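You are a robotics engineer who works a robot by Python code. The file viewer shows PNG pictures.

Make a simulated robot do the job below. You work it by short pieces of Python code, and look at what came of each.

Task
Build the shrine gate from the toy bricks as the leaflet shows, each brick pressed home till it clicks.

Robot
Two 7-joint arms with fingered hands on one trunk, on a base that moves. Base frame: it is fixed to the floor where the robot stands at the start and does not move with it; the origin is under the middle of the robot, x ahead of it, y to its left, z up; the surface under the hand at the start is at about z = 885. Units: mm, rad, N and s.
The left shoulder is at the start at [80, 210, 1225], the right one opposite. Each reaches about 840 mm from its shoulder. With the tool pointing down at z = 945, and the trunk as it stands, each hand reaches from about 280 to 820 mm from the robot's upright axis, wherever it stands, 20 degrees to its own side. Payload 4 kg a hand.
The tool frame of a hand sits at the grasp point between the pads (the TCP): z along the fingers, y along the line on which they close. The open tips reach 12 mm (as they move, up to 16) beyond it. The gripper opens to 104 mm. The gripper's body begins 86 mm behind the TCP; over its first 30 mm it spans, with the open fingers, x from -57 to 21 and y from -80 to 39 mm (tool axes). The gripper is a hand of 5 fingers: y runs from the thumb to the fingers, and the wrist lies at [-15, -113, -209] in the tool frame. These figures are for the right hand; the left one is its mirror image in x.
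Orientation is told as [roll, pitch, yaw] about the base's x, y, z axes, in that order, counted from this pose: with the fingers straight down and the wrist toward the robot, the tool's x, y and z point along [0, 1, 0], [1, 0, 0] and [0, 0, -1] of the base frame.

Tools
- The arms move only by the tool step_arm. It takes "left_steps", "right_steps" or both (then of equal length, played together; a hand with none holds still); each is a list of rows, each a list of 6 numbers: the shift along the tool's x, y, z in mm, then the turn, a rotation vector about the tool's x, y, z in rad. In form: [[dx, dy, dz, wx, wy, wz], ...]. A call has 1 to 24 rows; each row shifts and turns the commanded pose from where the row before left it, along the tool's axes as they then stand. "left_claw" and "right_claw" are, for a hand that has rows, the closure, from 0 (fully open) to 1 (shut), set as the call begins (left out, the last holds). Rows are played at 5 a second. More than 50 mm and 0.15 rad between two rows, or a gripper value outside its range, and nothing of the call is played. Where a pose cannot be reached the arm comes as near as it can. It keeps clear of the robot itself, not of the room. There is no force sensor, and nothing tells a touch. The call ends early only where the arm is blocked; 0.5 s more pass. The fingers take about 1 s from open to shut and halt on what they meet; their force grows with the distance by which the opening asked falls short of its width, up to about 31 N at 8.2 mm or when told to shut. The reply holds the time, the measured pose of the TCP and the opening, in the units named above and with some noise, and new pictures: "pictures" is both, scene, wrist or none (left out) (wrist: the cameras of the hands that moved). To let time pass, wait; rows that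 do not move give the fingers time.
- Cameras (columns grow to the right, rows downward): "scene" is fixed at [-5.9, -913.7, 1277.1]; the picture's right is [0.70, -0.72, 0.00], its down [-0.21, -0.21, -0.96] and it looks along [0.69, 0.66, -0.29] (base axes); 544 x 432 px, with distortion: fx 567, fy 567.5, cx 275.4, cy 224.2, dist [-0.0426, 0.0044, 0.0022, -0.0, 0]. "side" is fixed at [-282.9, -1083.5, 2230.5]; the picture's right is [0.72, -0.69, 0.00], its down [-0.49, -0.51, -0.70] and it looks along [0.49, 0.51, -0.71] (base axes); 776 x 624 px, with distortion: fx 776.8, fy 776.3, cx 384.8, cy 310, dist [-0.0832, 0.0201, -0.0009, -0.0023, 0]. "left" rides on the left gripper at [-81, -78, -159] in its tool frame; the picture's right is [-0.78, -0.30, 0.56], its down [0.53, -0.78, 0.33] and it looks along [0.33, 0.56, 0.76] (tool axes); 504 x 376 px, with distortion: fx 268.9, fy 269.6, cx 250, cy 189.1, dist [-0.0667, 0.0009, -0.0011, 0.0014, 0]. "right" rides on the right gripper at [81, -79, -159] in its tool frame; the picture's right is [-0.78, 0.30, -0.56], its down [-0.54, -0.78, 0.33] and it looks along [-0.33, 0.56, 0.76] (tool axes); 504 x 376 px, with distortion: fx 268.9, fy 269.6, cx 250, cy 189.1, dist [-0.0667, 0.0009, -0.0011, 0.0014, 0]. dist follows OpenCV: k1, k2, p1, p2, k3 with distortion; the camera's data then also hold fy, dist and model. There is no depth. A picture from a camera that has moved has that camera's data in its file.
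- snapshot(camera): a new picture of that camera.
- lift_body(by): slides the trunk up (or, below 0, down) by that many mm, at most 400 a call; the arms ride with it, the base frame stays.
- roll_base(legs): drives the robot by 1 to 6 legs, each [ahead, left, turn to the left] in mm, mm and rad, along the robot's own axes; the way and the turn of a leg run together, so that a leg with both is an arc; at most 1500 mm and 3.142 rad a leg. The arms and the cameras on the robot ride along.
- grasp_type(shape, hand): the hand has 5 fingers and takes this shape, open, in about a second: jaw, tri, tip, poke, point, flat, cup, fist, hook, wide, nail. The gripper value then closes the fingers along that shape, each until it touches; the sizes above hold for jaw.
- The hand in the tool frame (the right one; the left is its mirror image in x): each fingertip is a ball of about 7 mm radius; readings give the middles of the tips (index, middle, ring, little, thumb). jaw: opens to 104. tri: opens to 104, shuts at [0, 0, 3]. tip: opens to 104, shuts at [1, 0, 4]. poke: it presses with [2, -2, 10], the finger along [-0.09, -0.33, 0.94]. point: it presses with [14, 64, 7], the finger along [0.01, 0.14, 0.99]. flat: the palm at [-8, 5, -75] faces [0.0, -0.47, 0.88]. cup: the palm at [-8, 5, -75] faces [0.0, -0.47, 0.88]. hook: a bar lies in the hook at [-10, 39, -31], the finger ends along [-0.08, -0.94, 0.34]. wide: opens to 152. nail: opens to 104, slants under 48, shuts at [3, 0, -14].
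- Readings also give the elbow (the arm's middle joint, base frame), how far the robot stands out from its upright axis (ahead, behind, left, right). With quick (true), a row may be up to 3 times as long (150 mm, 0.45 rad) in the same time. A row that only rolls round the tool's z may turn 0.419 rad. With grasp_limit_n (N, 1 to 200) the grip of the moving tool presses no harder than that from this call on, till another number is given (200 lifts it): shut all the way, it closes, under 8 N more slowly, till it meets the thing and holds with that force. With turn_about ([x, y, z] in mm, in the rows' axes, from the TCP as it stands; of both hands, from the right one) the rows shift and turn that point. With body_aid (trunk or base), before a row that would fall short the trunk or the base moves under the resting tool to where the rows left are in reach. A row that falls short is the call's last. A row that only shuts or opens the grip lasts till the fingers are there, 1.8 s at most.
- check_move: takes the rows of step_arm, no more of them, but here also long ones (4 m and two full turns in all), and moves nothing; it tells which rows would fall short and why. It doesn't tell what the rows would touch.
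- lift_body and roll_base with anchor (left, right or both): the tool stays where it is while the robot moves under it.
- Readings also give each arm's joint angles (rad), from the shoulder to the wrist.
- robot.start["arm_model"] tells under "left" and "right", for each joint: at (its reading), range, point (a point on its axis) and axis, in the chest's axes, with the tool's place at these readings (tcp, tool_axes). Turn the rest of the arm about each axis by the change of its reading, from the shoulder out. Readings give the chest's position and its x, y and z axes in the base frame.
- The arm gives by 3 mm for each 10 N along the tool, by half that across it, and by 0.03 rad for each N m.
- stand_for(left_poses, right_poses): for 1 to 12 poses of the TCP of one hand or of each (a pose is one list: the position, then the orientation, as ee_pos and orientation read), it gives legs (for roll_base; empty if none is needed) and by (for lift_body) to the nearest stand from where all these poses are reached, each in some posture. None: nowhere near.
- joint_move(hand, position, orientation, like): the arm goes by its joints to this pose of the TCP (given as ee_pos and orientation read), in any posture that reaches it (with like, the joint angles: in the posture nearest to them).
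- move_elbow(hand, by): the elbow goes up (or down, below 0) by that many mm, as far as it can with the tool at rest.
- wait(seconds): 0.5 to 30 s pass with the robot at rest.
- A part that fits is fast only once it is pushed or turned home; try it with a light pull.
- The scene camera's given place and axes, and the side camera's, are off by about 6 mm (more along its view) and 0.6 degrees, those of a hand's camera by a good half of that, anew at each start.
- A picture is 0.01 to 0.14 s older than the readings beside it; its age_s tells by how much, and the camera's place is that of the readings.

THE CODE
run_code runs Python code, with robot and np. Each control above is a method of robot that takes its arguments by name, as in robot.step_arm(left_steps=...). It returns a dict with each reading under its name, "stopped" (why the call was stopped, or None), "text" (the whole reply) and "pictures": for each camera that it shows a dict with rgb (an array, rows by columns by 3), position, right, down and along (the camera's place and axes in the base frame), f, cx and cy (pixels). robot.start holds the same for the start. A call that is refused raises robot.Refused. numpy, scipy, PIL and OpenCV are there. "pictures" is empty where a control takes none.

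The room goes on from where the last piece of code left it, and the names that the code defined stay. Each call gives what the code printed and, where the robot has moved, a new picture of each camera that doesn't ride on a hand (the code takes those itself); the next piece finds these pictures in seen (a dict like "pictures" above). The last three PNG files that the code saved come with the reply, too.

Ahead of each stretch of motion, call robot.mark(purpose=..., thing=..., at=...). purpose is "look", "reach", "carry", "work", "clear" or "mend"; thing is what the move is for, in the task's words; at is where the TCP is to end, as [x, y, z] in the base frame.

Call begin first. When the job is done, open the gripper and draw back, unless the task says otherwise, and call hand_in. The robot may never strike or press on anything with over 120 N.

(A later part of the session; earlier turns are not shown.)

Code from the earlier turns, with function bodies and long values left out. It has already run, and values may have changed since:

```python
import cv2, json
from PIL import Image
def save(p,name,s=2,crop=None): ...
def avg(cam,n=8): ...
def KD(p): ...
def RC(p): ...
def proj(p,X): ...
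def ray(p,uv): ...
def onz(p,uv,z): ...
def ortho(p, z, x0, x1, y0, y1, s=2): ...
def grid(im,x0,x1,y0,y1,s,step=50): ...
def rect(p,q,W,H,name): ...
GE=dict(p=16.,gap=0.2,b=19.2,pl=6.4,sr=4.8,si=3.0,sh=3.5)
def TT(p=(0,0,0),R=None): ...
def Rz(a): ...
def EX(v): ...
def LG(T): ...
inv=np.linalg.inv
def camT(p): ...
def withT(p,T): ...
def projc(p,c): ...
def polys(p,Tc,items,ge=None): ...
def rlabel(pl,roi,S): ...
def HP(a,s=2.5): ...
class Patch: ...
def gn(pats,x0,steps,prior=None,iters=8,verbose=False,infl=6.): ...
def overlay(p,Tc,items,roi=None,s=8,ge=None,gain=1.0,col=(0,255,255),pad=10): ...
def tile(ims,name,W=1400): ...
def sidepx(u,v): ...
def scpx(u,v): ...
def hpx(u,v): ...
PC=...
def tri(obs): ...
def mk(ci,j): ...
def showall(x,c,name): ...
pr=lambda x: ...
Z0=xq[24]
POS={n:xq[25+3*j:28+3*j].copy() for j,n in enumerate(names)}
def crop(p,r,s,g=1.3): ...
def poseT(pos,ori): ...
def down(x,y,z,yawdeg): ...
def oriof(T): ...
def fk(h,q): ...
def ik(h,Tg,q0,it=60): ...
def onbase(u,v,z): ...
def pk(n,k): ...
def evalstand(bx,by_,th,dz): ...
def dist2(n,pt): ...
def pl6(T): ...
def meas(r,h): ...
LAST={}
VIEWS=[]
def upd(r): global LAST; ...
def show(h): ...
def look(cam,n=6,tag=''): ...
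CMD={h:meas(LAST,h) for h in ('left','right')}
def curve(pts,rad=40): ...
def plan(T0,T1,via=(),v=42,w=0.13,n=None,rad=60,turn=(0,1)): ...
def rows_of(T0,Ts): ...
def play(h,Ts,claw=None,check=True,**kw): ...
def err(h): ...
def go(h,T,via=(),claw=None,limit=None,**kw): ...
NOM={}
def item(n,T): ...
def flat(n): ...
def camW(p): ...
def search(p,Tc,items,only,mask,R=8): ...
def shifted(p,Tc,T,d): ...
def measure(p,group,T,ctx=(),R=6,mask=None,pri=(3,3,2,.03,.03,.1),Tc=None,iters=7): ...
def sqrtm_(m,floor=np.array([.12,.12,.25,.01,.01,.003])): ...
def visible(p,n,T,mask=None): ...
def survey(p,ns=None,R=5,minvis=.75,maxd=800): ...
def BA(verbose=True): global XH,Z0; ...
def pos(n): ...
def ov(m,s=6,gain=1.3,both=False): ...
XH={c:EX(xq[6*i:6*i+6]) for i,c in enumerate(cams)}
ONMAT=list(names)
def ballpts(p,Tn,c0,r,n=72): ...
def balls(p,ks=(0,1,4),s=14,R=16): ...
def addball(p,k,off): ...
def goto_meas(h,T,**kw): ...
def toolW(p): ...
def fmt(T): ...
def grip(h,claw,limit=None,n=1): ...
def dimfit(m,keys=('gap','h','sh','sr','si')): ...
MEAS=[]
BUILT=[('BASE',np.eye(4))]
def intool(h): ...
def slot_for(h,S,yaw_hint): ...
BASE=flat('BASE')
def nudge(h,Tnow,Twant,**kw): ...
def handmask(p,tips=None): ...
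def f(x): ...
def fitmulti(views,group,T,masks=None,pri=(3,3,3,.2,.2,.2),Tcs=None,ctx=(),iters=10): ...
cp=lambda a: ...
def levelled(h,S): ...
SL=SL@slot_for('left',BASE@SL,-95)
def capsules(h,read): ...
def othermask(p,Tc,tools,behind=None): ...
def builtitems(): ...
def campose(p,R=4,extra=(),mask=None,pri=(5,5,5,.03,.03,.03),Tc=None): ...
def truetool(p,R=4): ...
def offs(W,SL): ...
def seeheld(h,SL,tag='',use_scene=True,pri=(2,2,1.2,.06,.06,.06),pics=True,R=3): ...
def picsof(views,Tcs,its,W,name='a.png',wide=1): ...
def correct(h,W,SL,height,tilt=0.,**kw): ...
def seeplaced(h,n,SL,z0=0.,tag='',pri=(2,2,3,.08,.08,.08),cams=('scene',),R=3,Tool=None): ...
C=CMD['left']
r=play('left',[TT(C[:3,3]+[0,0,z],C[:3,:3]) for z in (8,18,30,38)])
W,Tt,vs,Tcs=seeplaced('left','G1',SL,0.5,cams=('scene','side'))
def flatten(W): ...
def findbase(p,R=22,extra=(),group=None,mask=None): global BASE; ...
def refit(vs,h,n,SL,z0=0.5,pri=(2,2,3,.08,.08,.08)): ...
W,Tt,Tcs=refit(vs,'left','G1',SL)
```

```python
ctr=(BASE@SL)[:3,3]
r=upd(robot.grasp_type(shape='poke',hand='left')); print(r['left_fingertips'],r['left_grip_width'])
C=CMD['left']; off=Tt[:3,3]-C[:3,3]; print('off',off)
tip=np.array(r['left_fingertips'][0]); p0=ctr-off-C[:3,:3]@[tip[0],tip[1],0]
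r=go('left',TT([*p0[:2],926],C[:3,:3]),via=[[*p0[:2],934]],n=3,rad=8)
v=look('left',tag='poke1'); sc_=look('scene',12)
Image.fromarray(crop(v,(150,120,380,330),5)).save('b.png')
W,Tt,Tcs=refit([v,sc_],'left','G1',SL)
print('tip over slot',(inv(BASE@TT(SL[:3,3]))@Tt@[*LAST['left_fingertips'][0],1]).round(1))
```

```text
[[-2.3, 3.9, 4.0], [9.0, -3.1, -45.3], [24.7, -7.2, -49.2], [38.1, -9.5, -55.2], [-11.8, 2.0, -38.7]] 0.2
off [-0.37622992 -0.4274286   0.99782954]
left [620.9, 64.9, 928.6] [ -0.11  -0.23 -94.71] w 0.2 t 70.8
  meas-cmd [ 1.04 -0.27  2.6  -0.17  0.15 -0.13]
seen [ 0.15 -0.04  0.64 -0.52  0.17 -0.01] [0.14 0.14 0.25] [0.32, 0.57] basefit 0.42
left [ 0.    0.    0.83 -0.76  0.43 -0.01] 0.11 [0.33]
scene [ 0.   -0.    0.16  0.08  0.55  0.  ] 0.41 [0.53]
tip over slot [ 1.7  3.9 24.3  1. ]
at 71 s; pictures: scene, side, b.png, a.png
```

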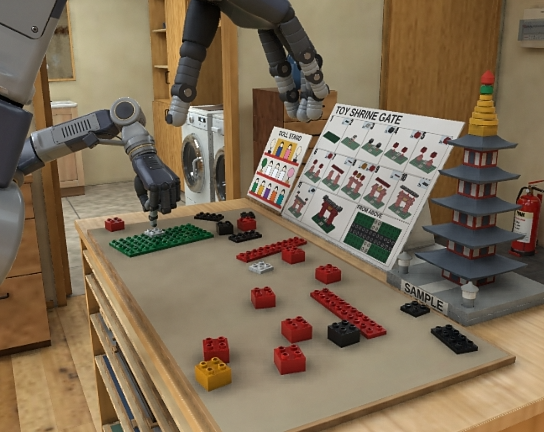

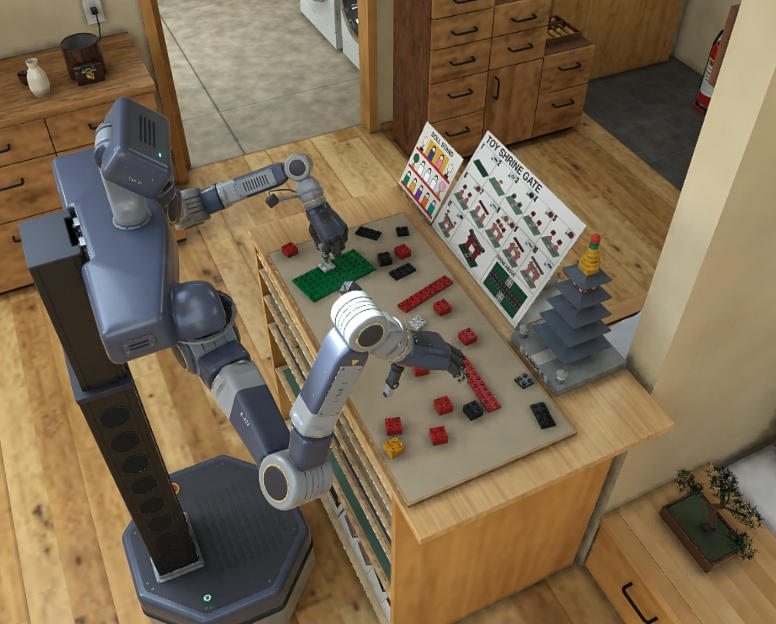

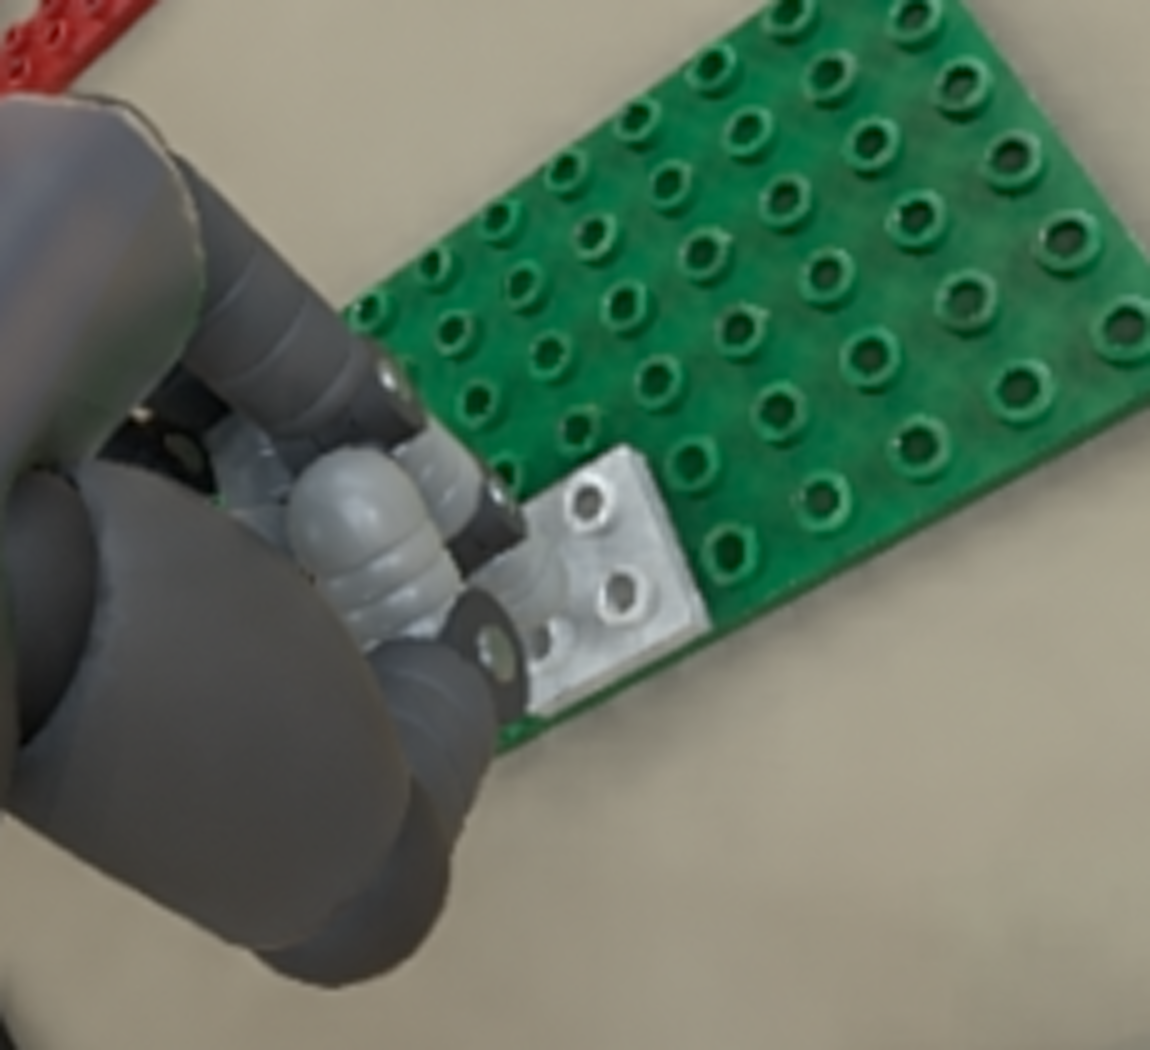

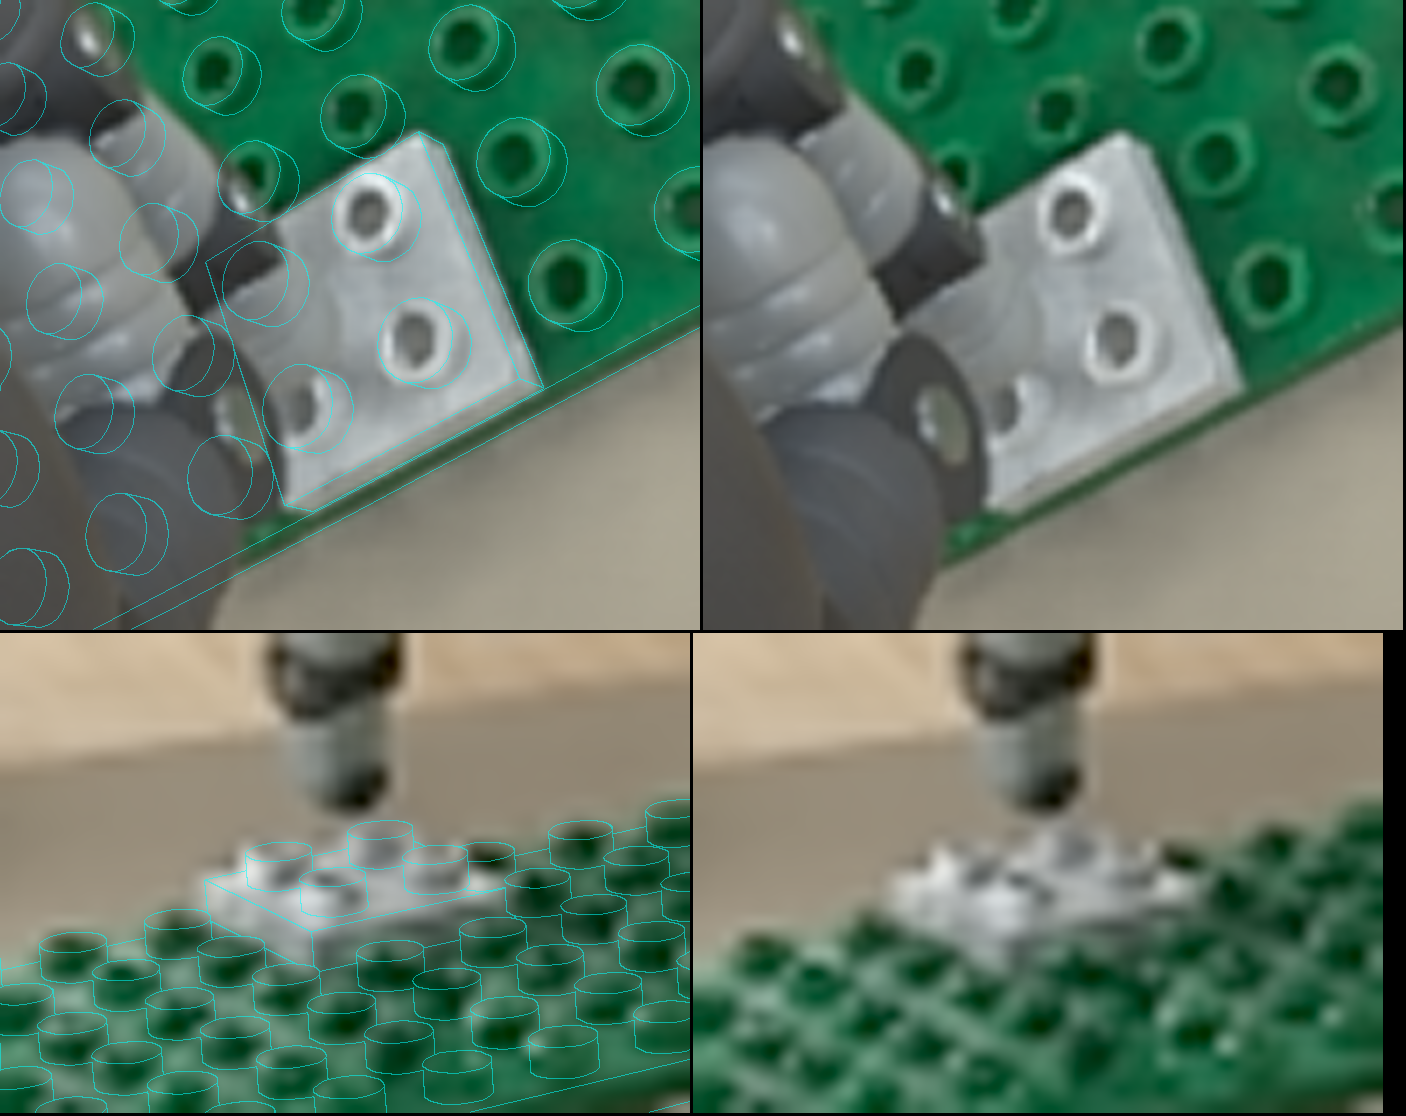

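```python
print(LAST['left_fingertips'])
C=CMD['left']; d=BASE[:3,:3]@[-1.7,-2.9,0]
Ts=[TT(C[:3,3]+d*f+[0,0,-z],C[:3,:3]) for f,z in [(.7,3),(1,7),(1,11),(1,15),(1,19),(1,22),(1,24)]]
r=play('left',Ts); show('left'); print(r['left_fingertips'],err('left'))
v=look('left',tag='poke2'); sc_=look('scene',12)
W,Tt,Tcs=refit([v,sc_],'left','G1',SL)
print('tip over slot',(inv(BASE@TT(SL[:3,3]))@Tt@[*LAST['left_fingertips'][0],1]).round(1),'true-cmd',Tt[:3,3]-CMD['left'][:3,3])
```

```text
[[-1.2, 0.2, 3.3], [9.2, -4.0, -47.5], [25.2, -7.6, -55.0], [37.1, -9.7, -60.9], [-5.9, -3.1, -41.1]]
left [618.5, 59.0, 916.8] [  0.17  -0.92 -94.6 ] w 0.2 t 72.7
[[-3.6, -3.2, 1.3], [9.2, -4.0, -47.5], [25.2, -7.6, -55.0], [37.1, -9.7, -60.9], [-6.4, -3.9, -40.7]] [ 0.63 -3.46 14.8  -0.88 -0.08 -0.02]
seen [-0.1   0.48  1.89 -0.25 -1.51 -0.03] [0.23 0.24 0.43] [0.52, 0.65] basefit 0.43
left [ 0.    0.    1.2  -1.1  -0.48 -0.  ] 0.2 [0.54]
scene [ 0.   -0.    0.27  0.25  0.16  0.  ] 0.59 [0.62]
tip over slot [-3.1  0.3 15.4  1. ] true-cmd [-0.70529064 -4.23583367 15.39339508]
at 73 s; pictures: scene, side, a.png
```

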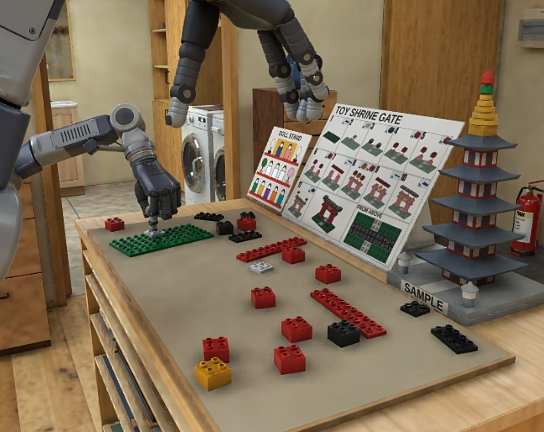

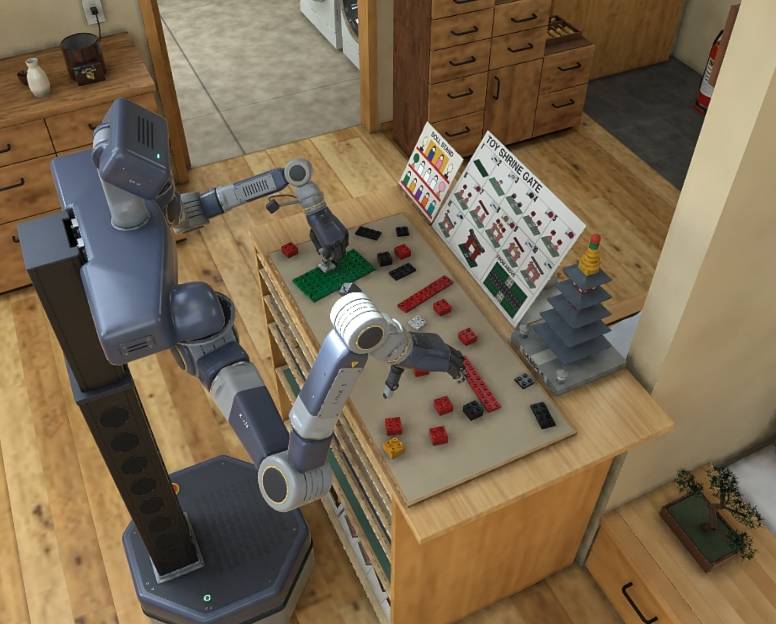

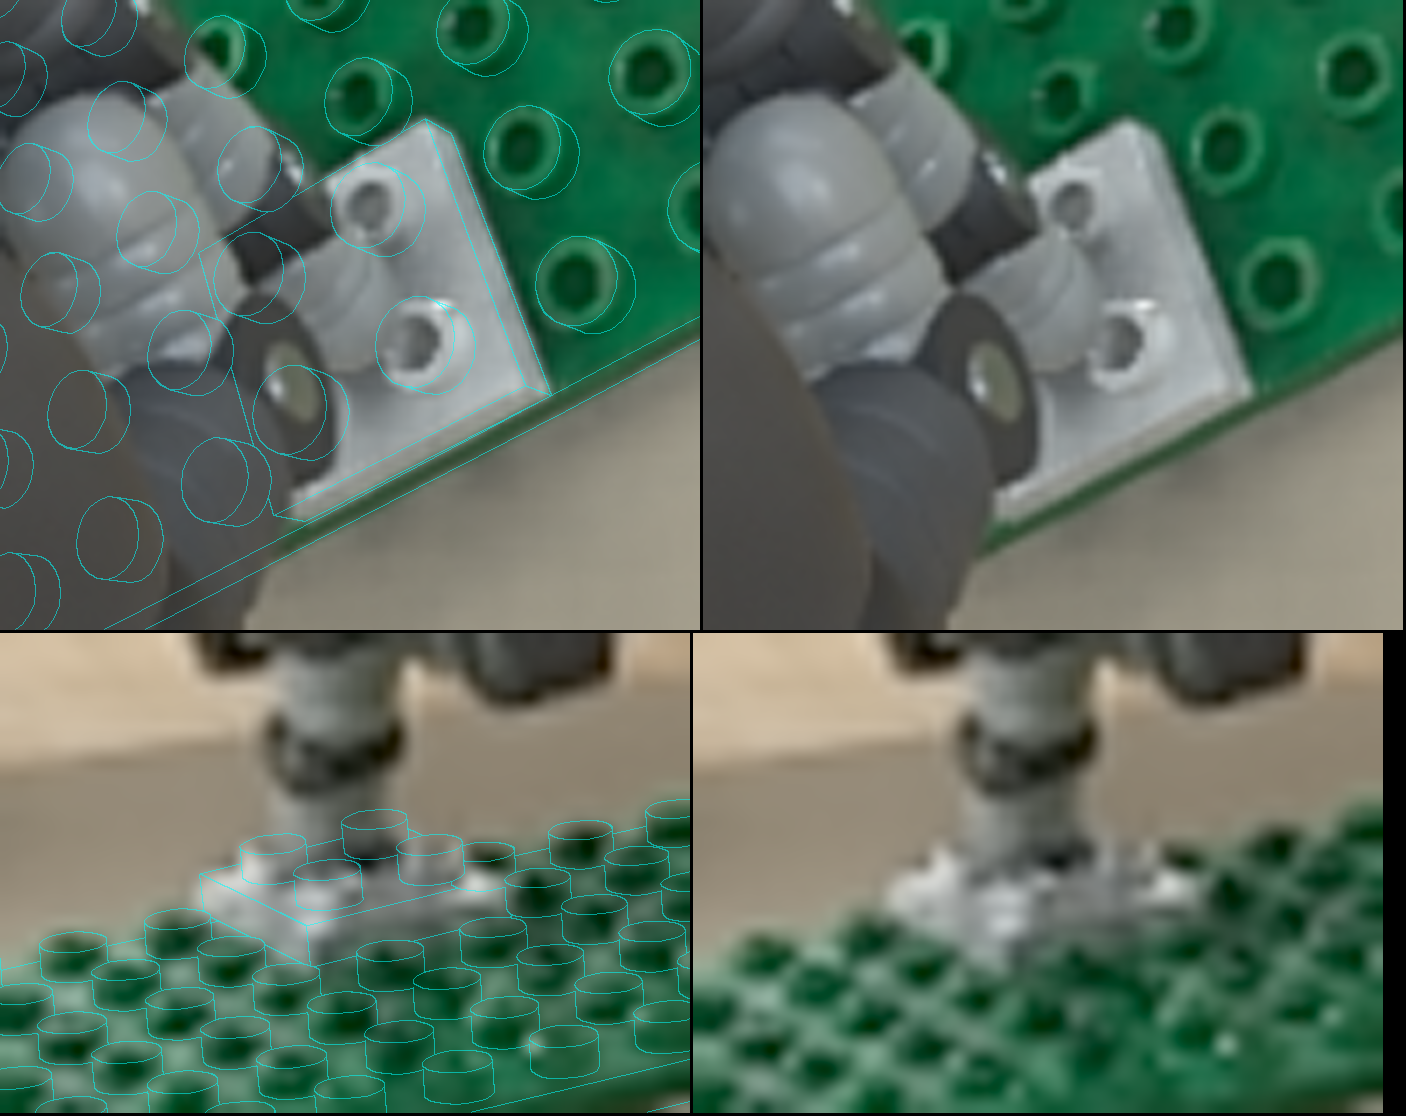

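```python
C=CMD['left']
robot.mark(purpose='clear',thing='grey 2x2 plate (step 2)',at=[618,62,930])
r=play('left',[TT(C[:3,3]+[0,0,z],C[:3,:3]) for z in (5,10,15,21,28)]); show('left')
v=look('left',12,tag='poke3'); sc_=look('scene',16); sd_=look('side',16)
m=findbase(v,R=10,extra=[item('G1',BASE@SL)])
W,Tt,Tcs=refit([v,sc_,sd_],'left','G1',SL)
GE0=dict(GE)
for plv in (6.0,6.4):
    GE['pl']=plv; SLx=TT([0,0,plv-6.0])@SL; print('pl',plv); refit([v,sc_,sd_],'left','G1',SLx)
GE.update(GE0)
```

```text
left [618.0, 62.4, 930.9] [  0.     0.06 -94.65] w 0.2 t 74.2
BASE [612.25  23.57 894.69  -0.42  -0.13  -6.85] 0.47
seen [ 0.27 -0.18  0.4  -0.49  0.08 -0.11] [0.13 0.13 0.2 ] [0.36, 0.52, 0.35] basefit 0.43
left [ 0.    0.01  0.85 -0.44  0.23 -0.01] 0.12 [0.36]
scene [ 0.   -0.    0.37  0.04  0.12  0.  ] 0.34 [0.53]
side [ 0.   -0.    0.61 -0.07  0.22  0.  ] 0.42 [0.35]
pl 6.0
seen [ 0.27 -0.18  0.4  -0.49  0.08 -0.11] [0.13 0.13 0.2 ] [0.36, 0.52, 0.35] basefit 0.43
left [ 0.    0.01  0.85 -0.44  0.23 -0.01] 0.12 [0.36]
scene [ 0.   -0.    0.37  0.04  0.12  0.  ] 0.34 [0.53]
side [ 0.   -0.    0.61 -0.07  0.22  0.  ] 0.42 [0.35]
pl 6.4
seen [ 0.47 -0.25 -0.1  -0.82 -0.29 -0.15] [0.11 0.13 0.19] [0.36, 0.53, 0.35] basefit 0.44
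left [ 0.01  0.    0.42 -0.69  0.48 -0.02] 0.14 [0.38]
scene [ 0.    0.   -0.11  0.02  0.26  0.  ] 0.34 [0.54]
side [ 0.   -0.    0.25 -0.08  0.46  0.  ] 0.48 [0.36]
at 74 s; pictures: scene, side, a.png
```

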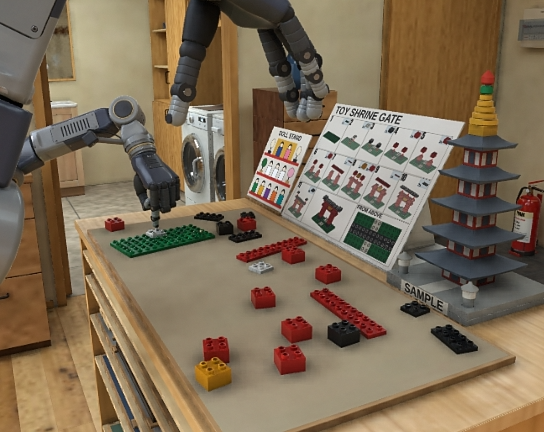

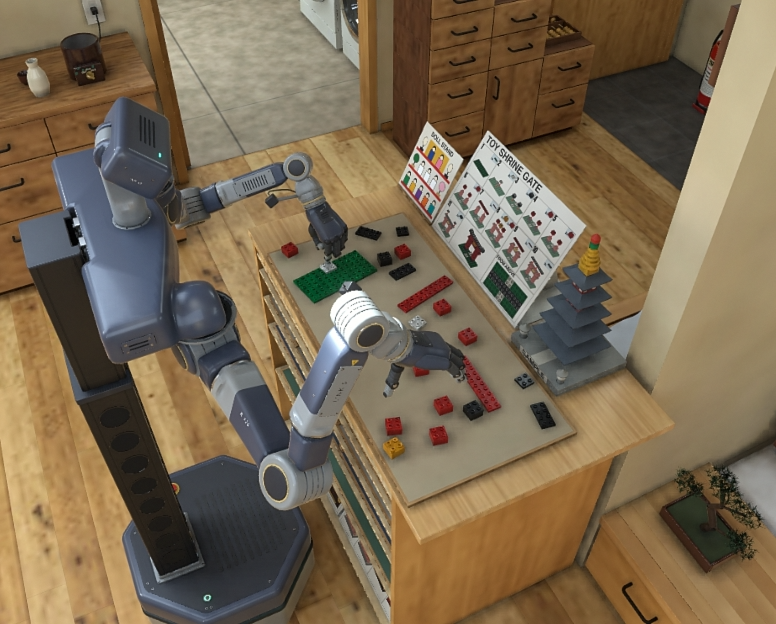

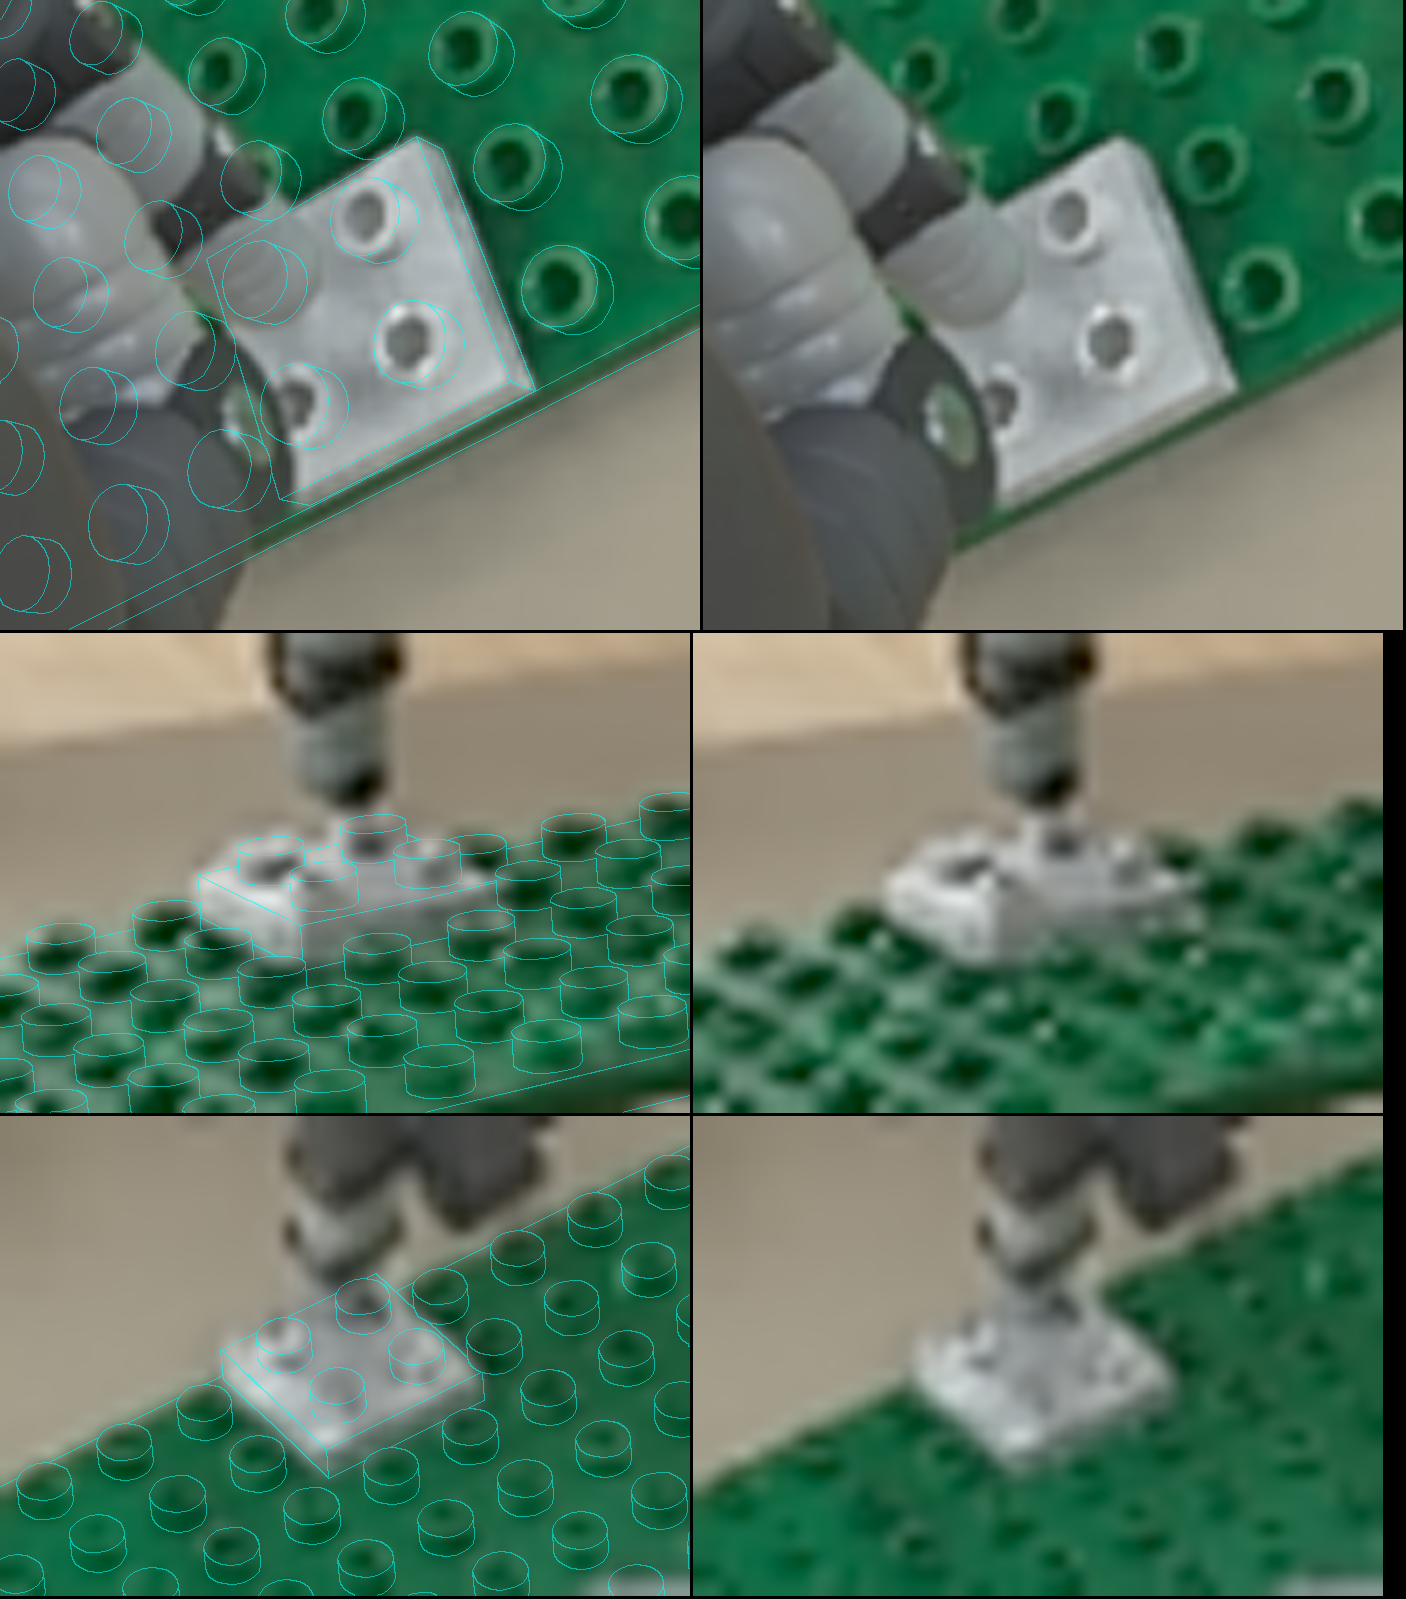

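```python
GE['pl']=6.4; PL=6.4; Z0=894.3; BASE=flatten(BASE)
BUILT.append(('G1',TT([0,32,PL])))
for m in MEAS:
    if m['n']=='BASE': m['n']='BASE0'
POS['BASE0']=np.array([611.73,20.06,np.radians(-4.93)]); PC['BASE0']=PC['BASE']; ONMAT.remove('BASE')
# earlier fits used 6.0 mm plates: lower their bottoms to match
for m in MEAS:
    if PC[m['n']][2]=='pl': m['M']=m['M']@TT([0,0,-0.4]); m.pop('L',None)
robot.mark(purpose='clear',thing='grey 2x2 plate (step 2)',at=[640,205,990])
r=go('left',down(640,205,990,-95),via=[CMD['left'][:3,3]+[0,10,55]])
robot.mark(purpose='reach',thing='second grey 2x2 plate (step 2)',at=[644,-232,888])
r=upd(robot.grasp_type(shape='nail',hand='right'))
CMD['right']=meas(LAST,'right')
r=go('right',down(*POS['G2'][:2],935,np.degrees(POS['G2'][2])),via=[[POS['G2'][0]-25,POS['G2'][1]-25,1000]],claw=1-41/104); print(r['right_fingertips'])
v=look('right',tag='hoverG2'); vl=look('left',tag='wait1'); save(v,'a.png',2.5); save(vl,'b.png',2.5)
```

```text
left [640.4, 206.8, 990.5] [  0.06  -0.17 -95.17] w 0.2 t 76.0
  meas-cmd [ 0.4   1.8   0.5  -0.18 -0.04 -0.17]
right [644.6, -230.3, 934.9] [ 0.06  0.4  -1.38] w 41.2 t 80.5
  meas-cmd [ 0.11  2.16 -0.1   0.07  0.4   0.12]
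[[1.0, 27.1, -13.5], [-9.3, -3.7, -46.5], [-24.1, -7.7, -54.9], [-35.6, -8.2, -61.8], [0.8, -27.7, -14.4]]
at 81 s; pictures: scene, side, a.png, b.png
```

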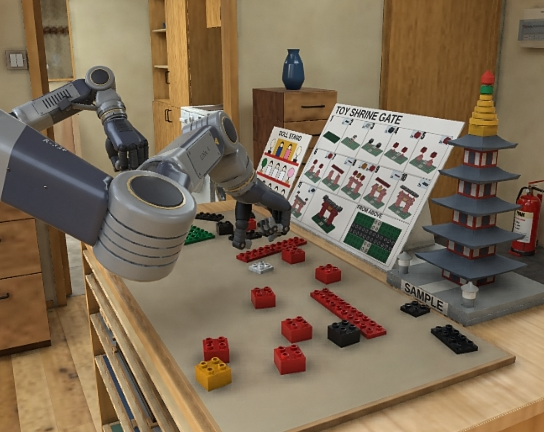

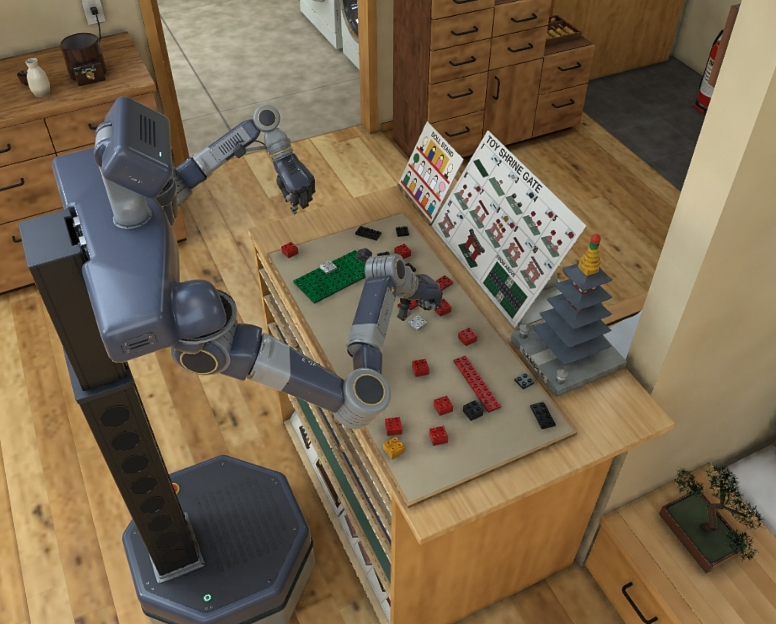

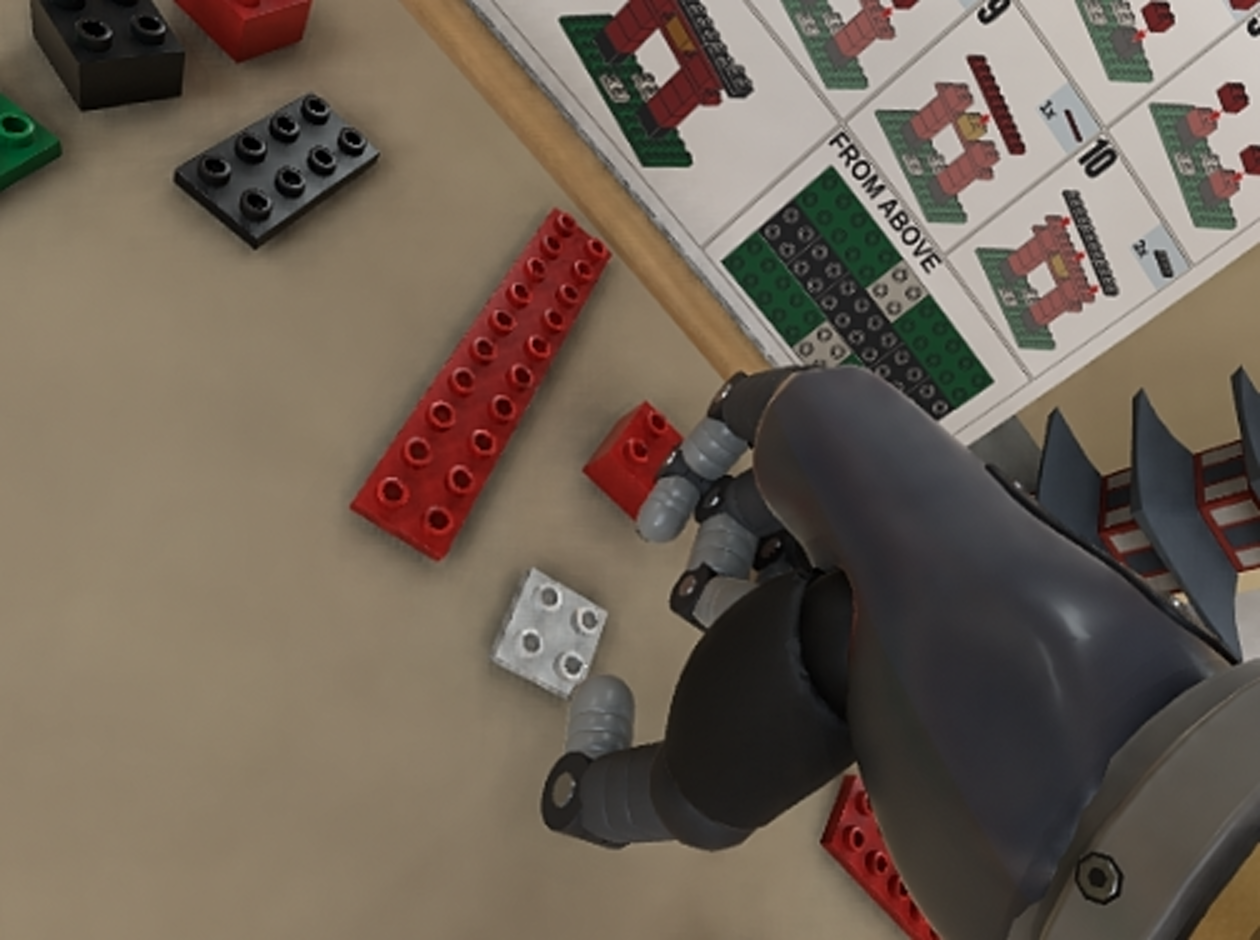

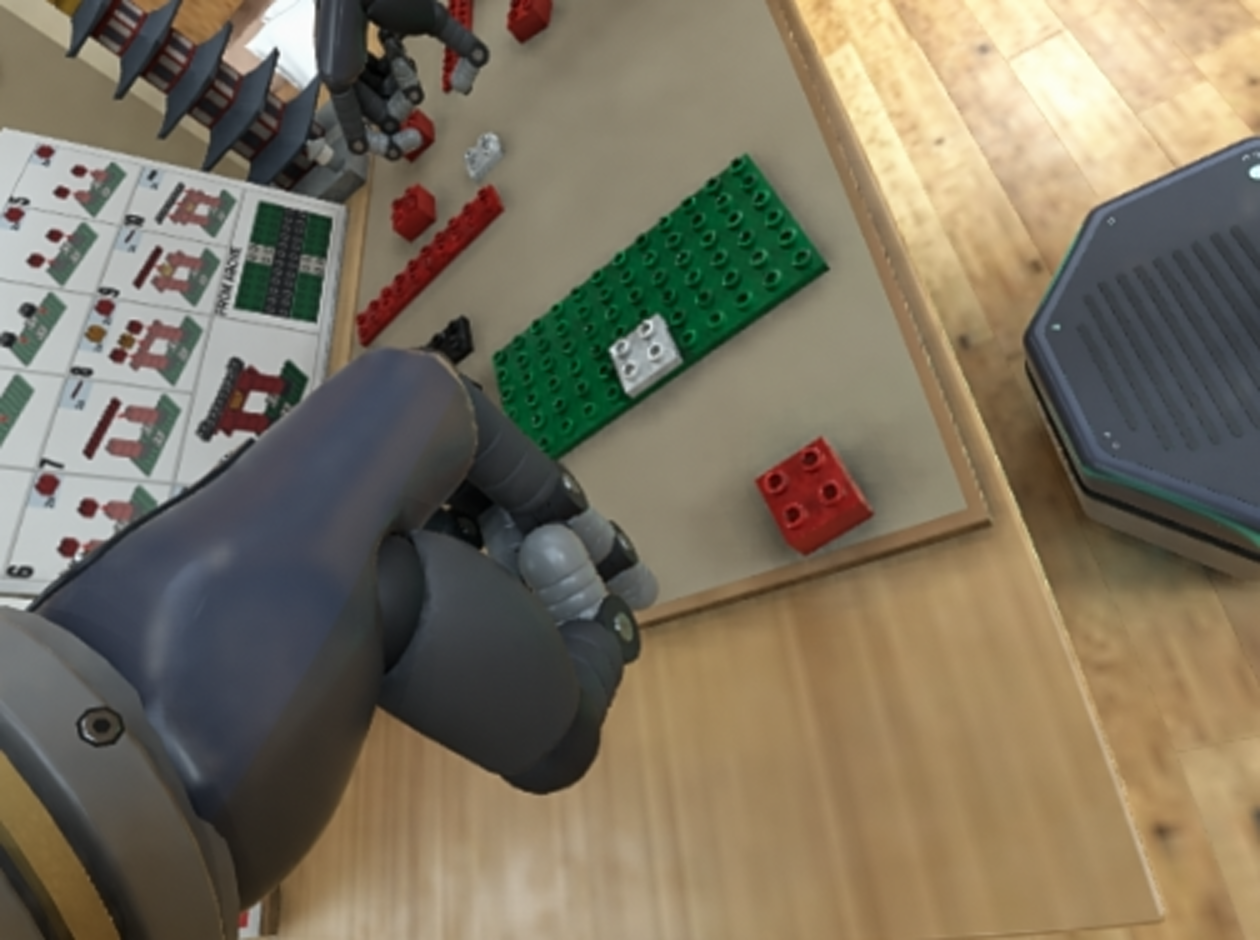

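```python
o=survey(v,R=6,maxd=500); o2=survey(vl,['R1','L1','R3','G2'],R=5); BA(); print([(m['n'],round(m['e'],1)) for m in o+o2]); pos('G2'); pos('R3')
print('tool',fmt(toolW(v)))
LC=np.array([[1073,-50,1152],[942,-446,1152],[810,-396,892],[939,2,889.]])
def leaf(p,u0=0,u1=1,v0=0,v1=1,W=1400):
    H=int(W*(v1-v0)*297/((u1-u0)*420)); a,b=np.meshgrid(np.linspace(u0,u1,W),np.linspace(v0,v1,H)); a=a[...,None];b=b[...,None]
    X=(LC[0]*(1-a)+LC[1]*a)*(1-b)+(LC[3]*(1-a)+LC[2]*a)*b
    uv=proj(withT(p,camW(p)),X).astype(np.float32); im=cv2.remap(p['f32'].astype(np.float32),uv[...,0],uv[...,1],cv2.INTER_LANCZOS4)
    return (255*(np.clip(im,0,255)/255)**(1/1.4)).astype(np.uint8)
v12=look('right',24)
Image.fromarray(leaf(v12,.18,1.02,.36,1.02)).save('a.png'); Image.fromarray(leaf(VIEWS[4],0,.62,0.08,1.0,1200)).save('b.png'); tile(balls(v,(0,4),s=16,R=20),'c.png')
```

```text
Z0 894.58 +- 0.59 median e 1.7 n 111
left [ 3.43 -0.66 -3.92] [-1.8 -2.3  7.2] sd [0.31 0.36 0.62] [1.2 1.2 1.4]
right [ 3.47 -5.03  1.34] [2.1 0.8 2.4] sd [0.45 0.5  0.66] [1.9 1.8 1.6]
[('G2', np.float64(2.7)), ('B1', np.float64(3.1)), ('L1', np.float64(0.7)), ('K4b', np.float64(0.7)), ('R1', np.float64(2.7)), ('L1', np.float64(4.0)), ('R3', np.float64(2.1)), ('G2', np.float64(1.4))]
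G2 [ 644.53 -232.74] -1.5
R3 [ 719.07 -242.31] -12.89
tool [ 643.93 -231.19  936.5  -179.83    0.02   88.26]
at 81 s; pictures: a.png, b.png, c.png
```

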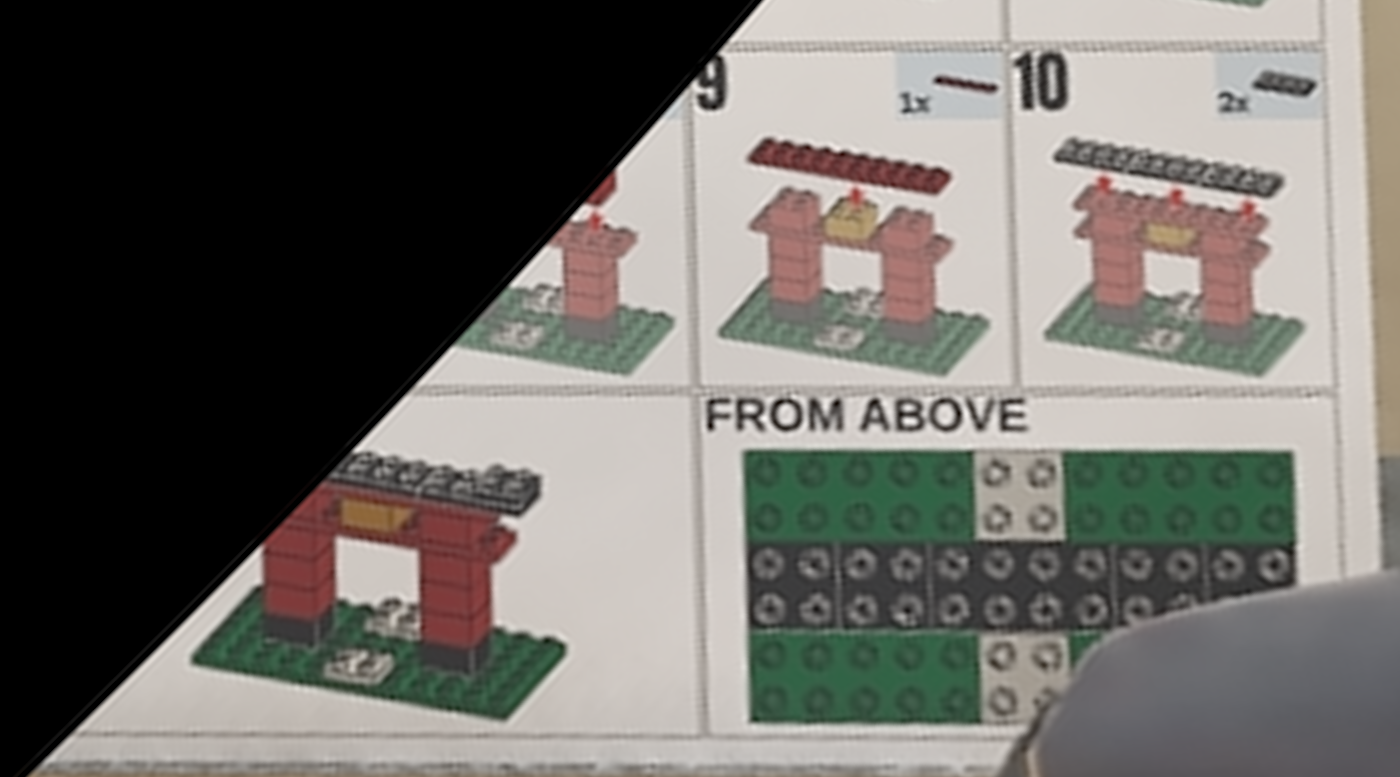

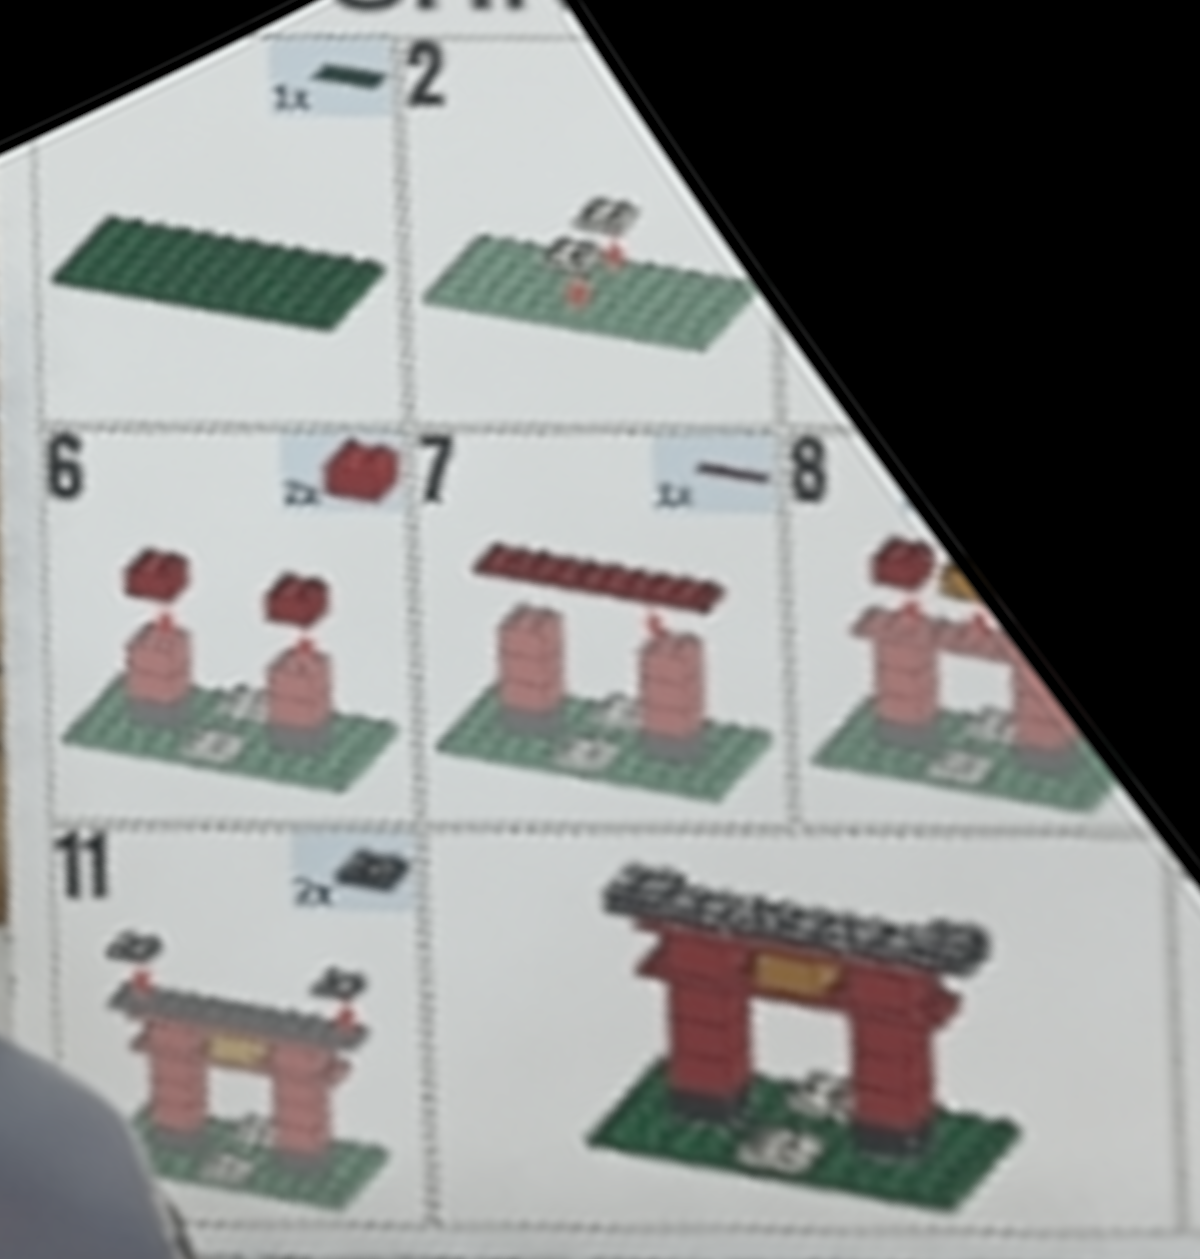

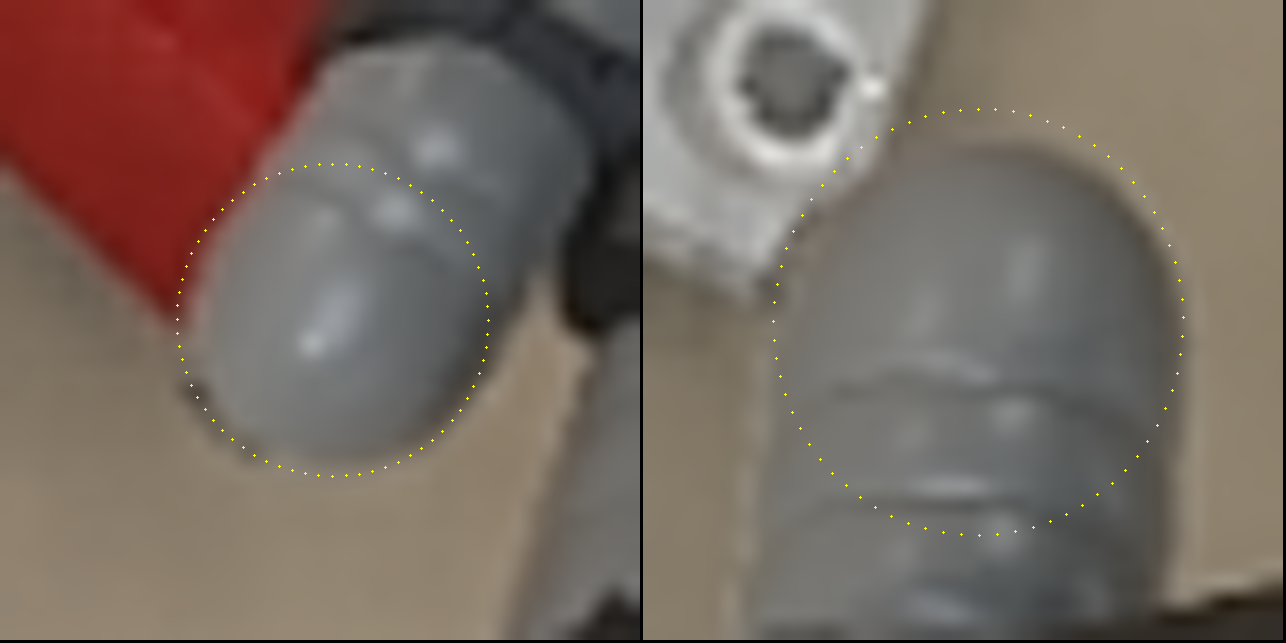

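```python
BASE=flatten(BASE)
def seeonmat(h,n,tag='',R=4,show_=True):
    """piece on the mat, in the tool frame, with the mat's height from all pieces in view"""
    v=look(h,tag=tag); o=survey(v,R=R,maxd=450,minvis=.6); BA(False); Tt=toolW(v)
    mm=[m for m in o if m['n']==n]
    m=measure(v,[item(n,np.eye(4))],flat(n),R=0 if mm else R,pri=(3,3,.05,.002,.002,.1))
    print(n,fmt(m['W']),round(m['rms'],2),'in tool',fmt(inv(Tt)@m['W']),'true-cmd',(Tt[:3,3]-CMD[h][:3,3]).round(2),[(q['n'],round(float(q['e']),1)) for q in o])
    return v,Tt,m
def grasp_pose(h,G,yaw_hint,xy,z,long_=False):
    y=fmt(G)[5]; ks=[k for k in range(-4,5) if (k%2 or not long_)]; y=min((y+90*k for k in ks),key=lambda a:abs(a-yaw_hint))
    R=down(0,0,0,y)[:3,:3]; p=G[:3,3]-R@[xy[0],xy[1],0]; return TT([p[0],p[1],z],R)
def descend(h,Tt,Tw,zs,claw=None,**kw):
    """from the seen pose Tt to Tw: sideways and turn first, then down through the heights zs above Tw"""
    C=CMD[h]; Tn=TT(C[:3,3]+Tw[:3,3]-Tt[:3,3],Tw[:3,:3]@Tt[:3,:3].T@C[:3,:3])
    r=play(h,[TT(Tn[:3,3]+[0,0,z],Tn[:3,:3]) for z in zs],claw,**kw); show(h); return r
Tt=toolW(v); G=flat('G2')
Tw=grasp_pose('right',G,0,(1.5,-0.1),Z0-6.9)
r=descend('right',Tt,Tw,(36,20,9,3,0)); print(r['right_fingertips'])
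v1,Tt,m=seeonmat('right','G2','atG2')
tile([crop(v1,(190,160,320,300),6)]+balls(v1,(0,4),s=9,R=19),'a.png')
```

```text
right [645.0, -234.0, 887.3] [-0.17 -0.17 -1.32] w 41.3 t 81.7
[[0.8, 28.5, -13.9], [-9.3, -3.7, -46.5], [-24.1, -7.7, -54.9], [-36.8, -8.2, -61.8], [0.8, -27.7, -14.4]]
G2 [ 644.45 -232.89  894.61   -0.03   -0.03   -1.89] 0.49 in tool [   1.35   -0.59   -5.86 -179.99   -0.22   90.69] true-cmd [-0.12  1.26  2.57] [('G2', 2.6), ('L1', 0.8), ('K4b', 3.4)]
at 82 s; pictures: scene, side, a.png
```

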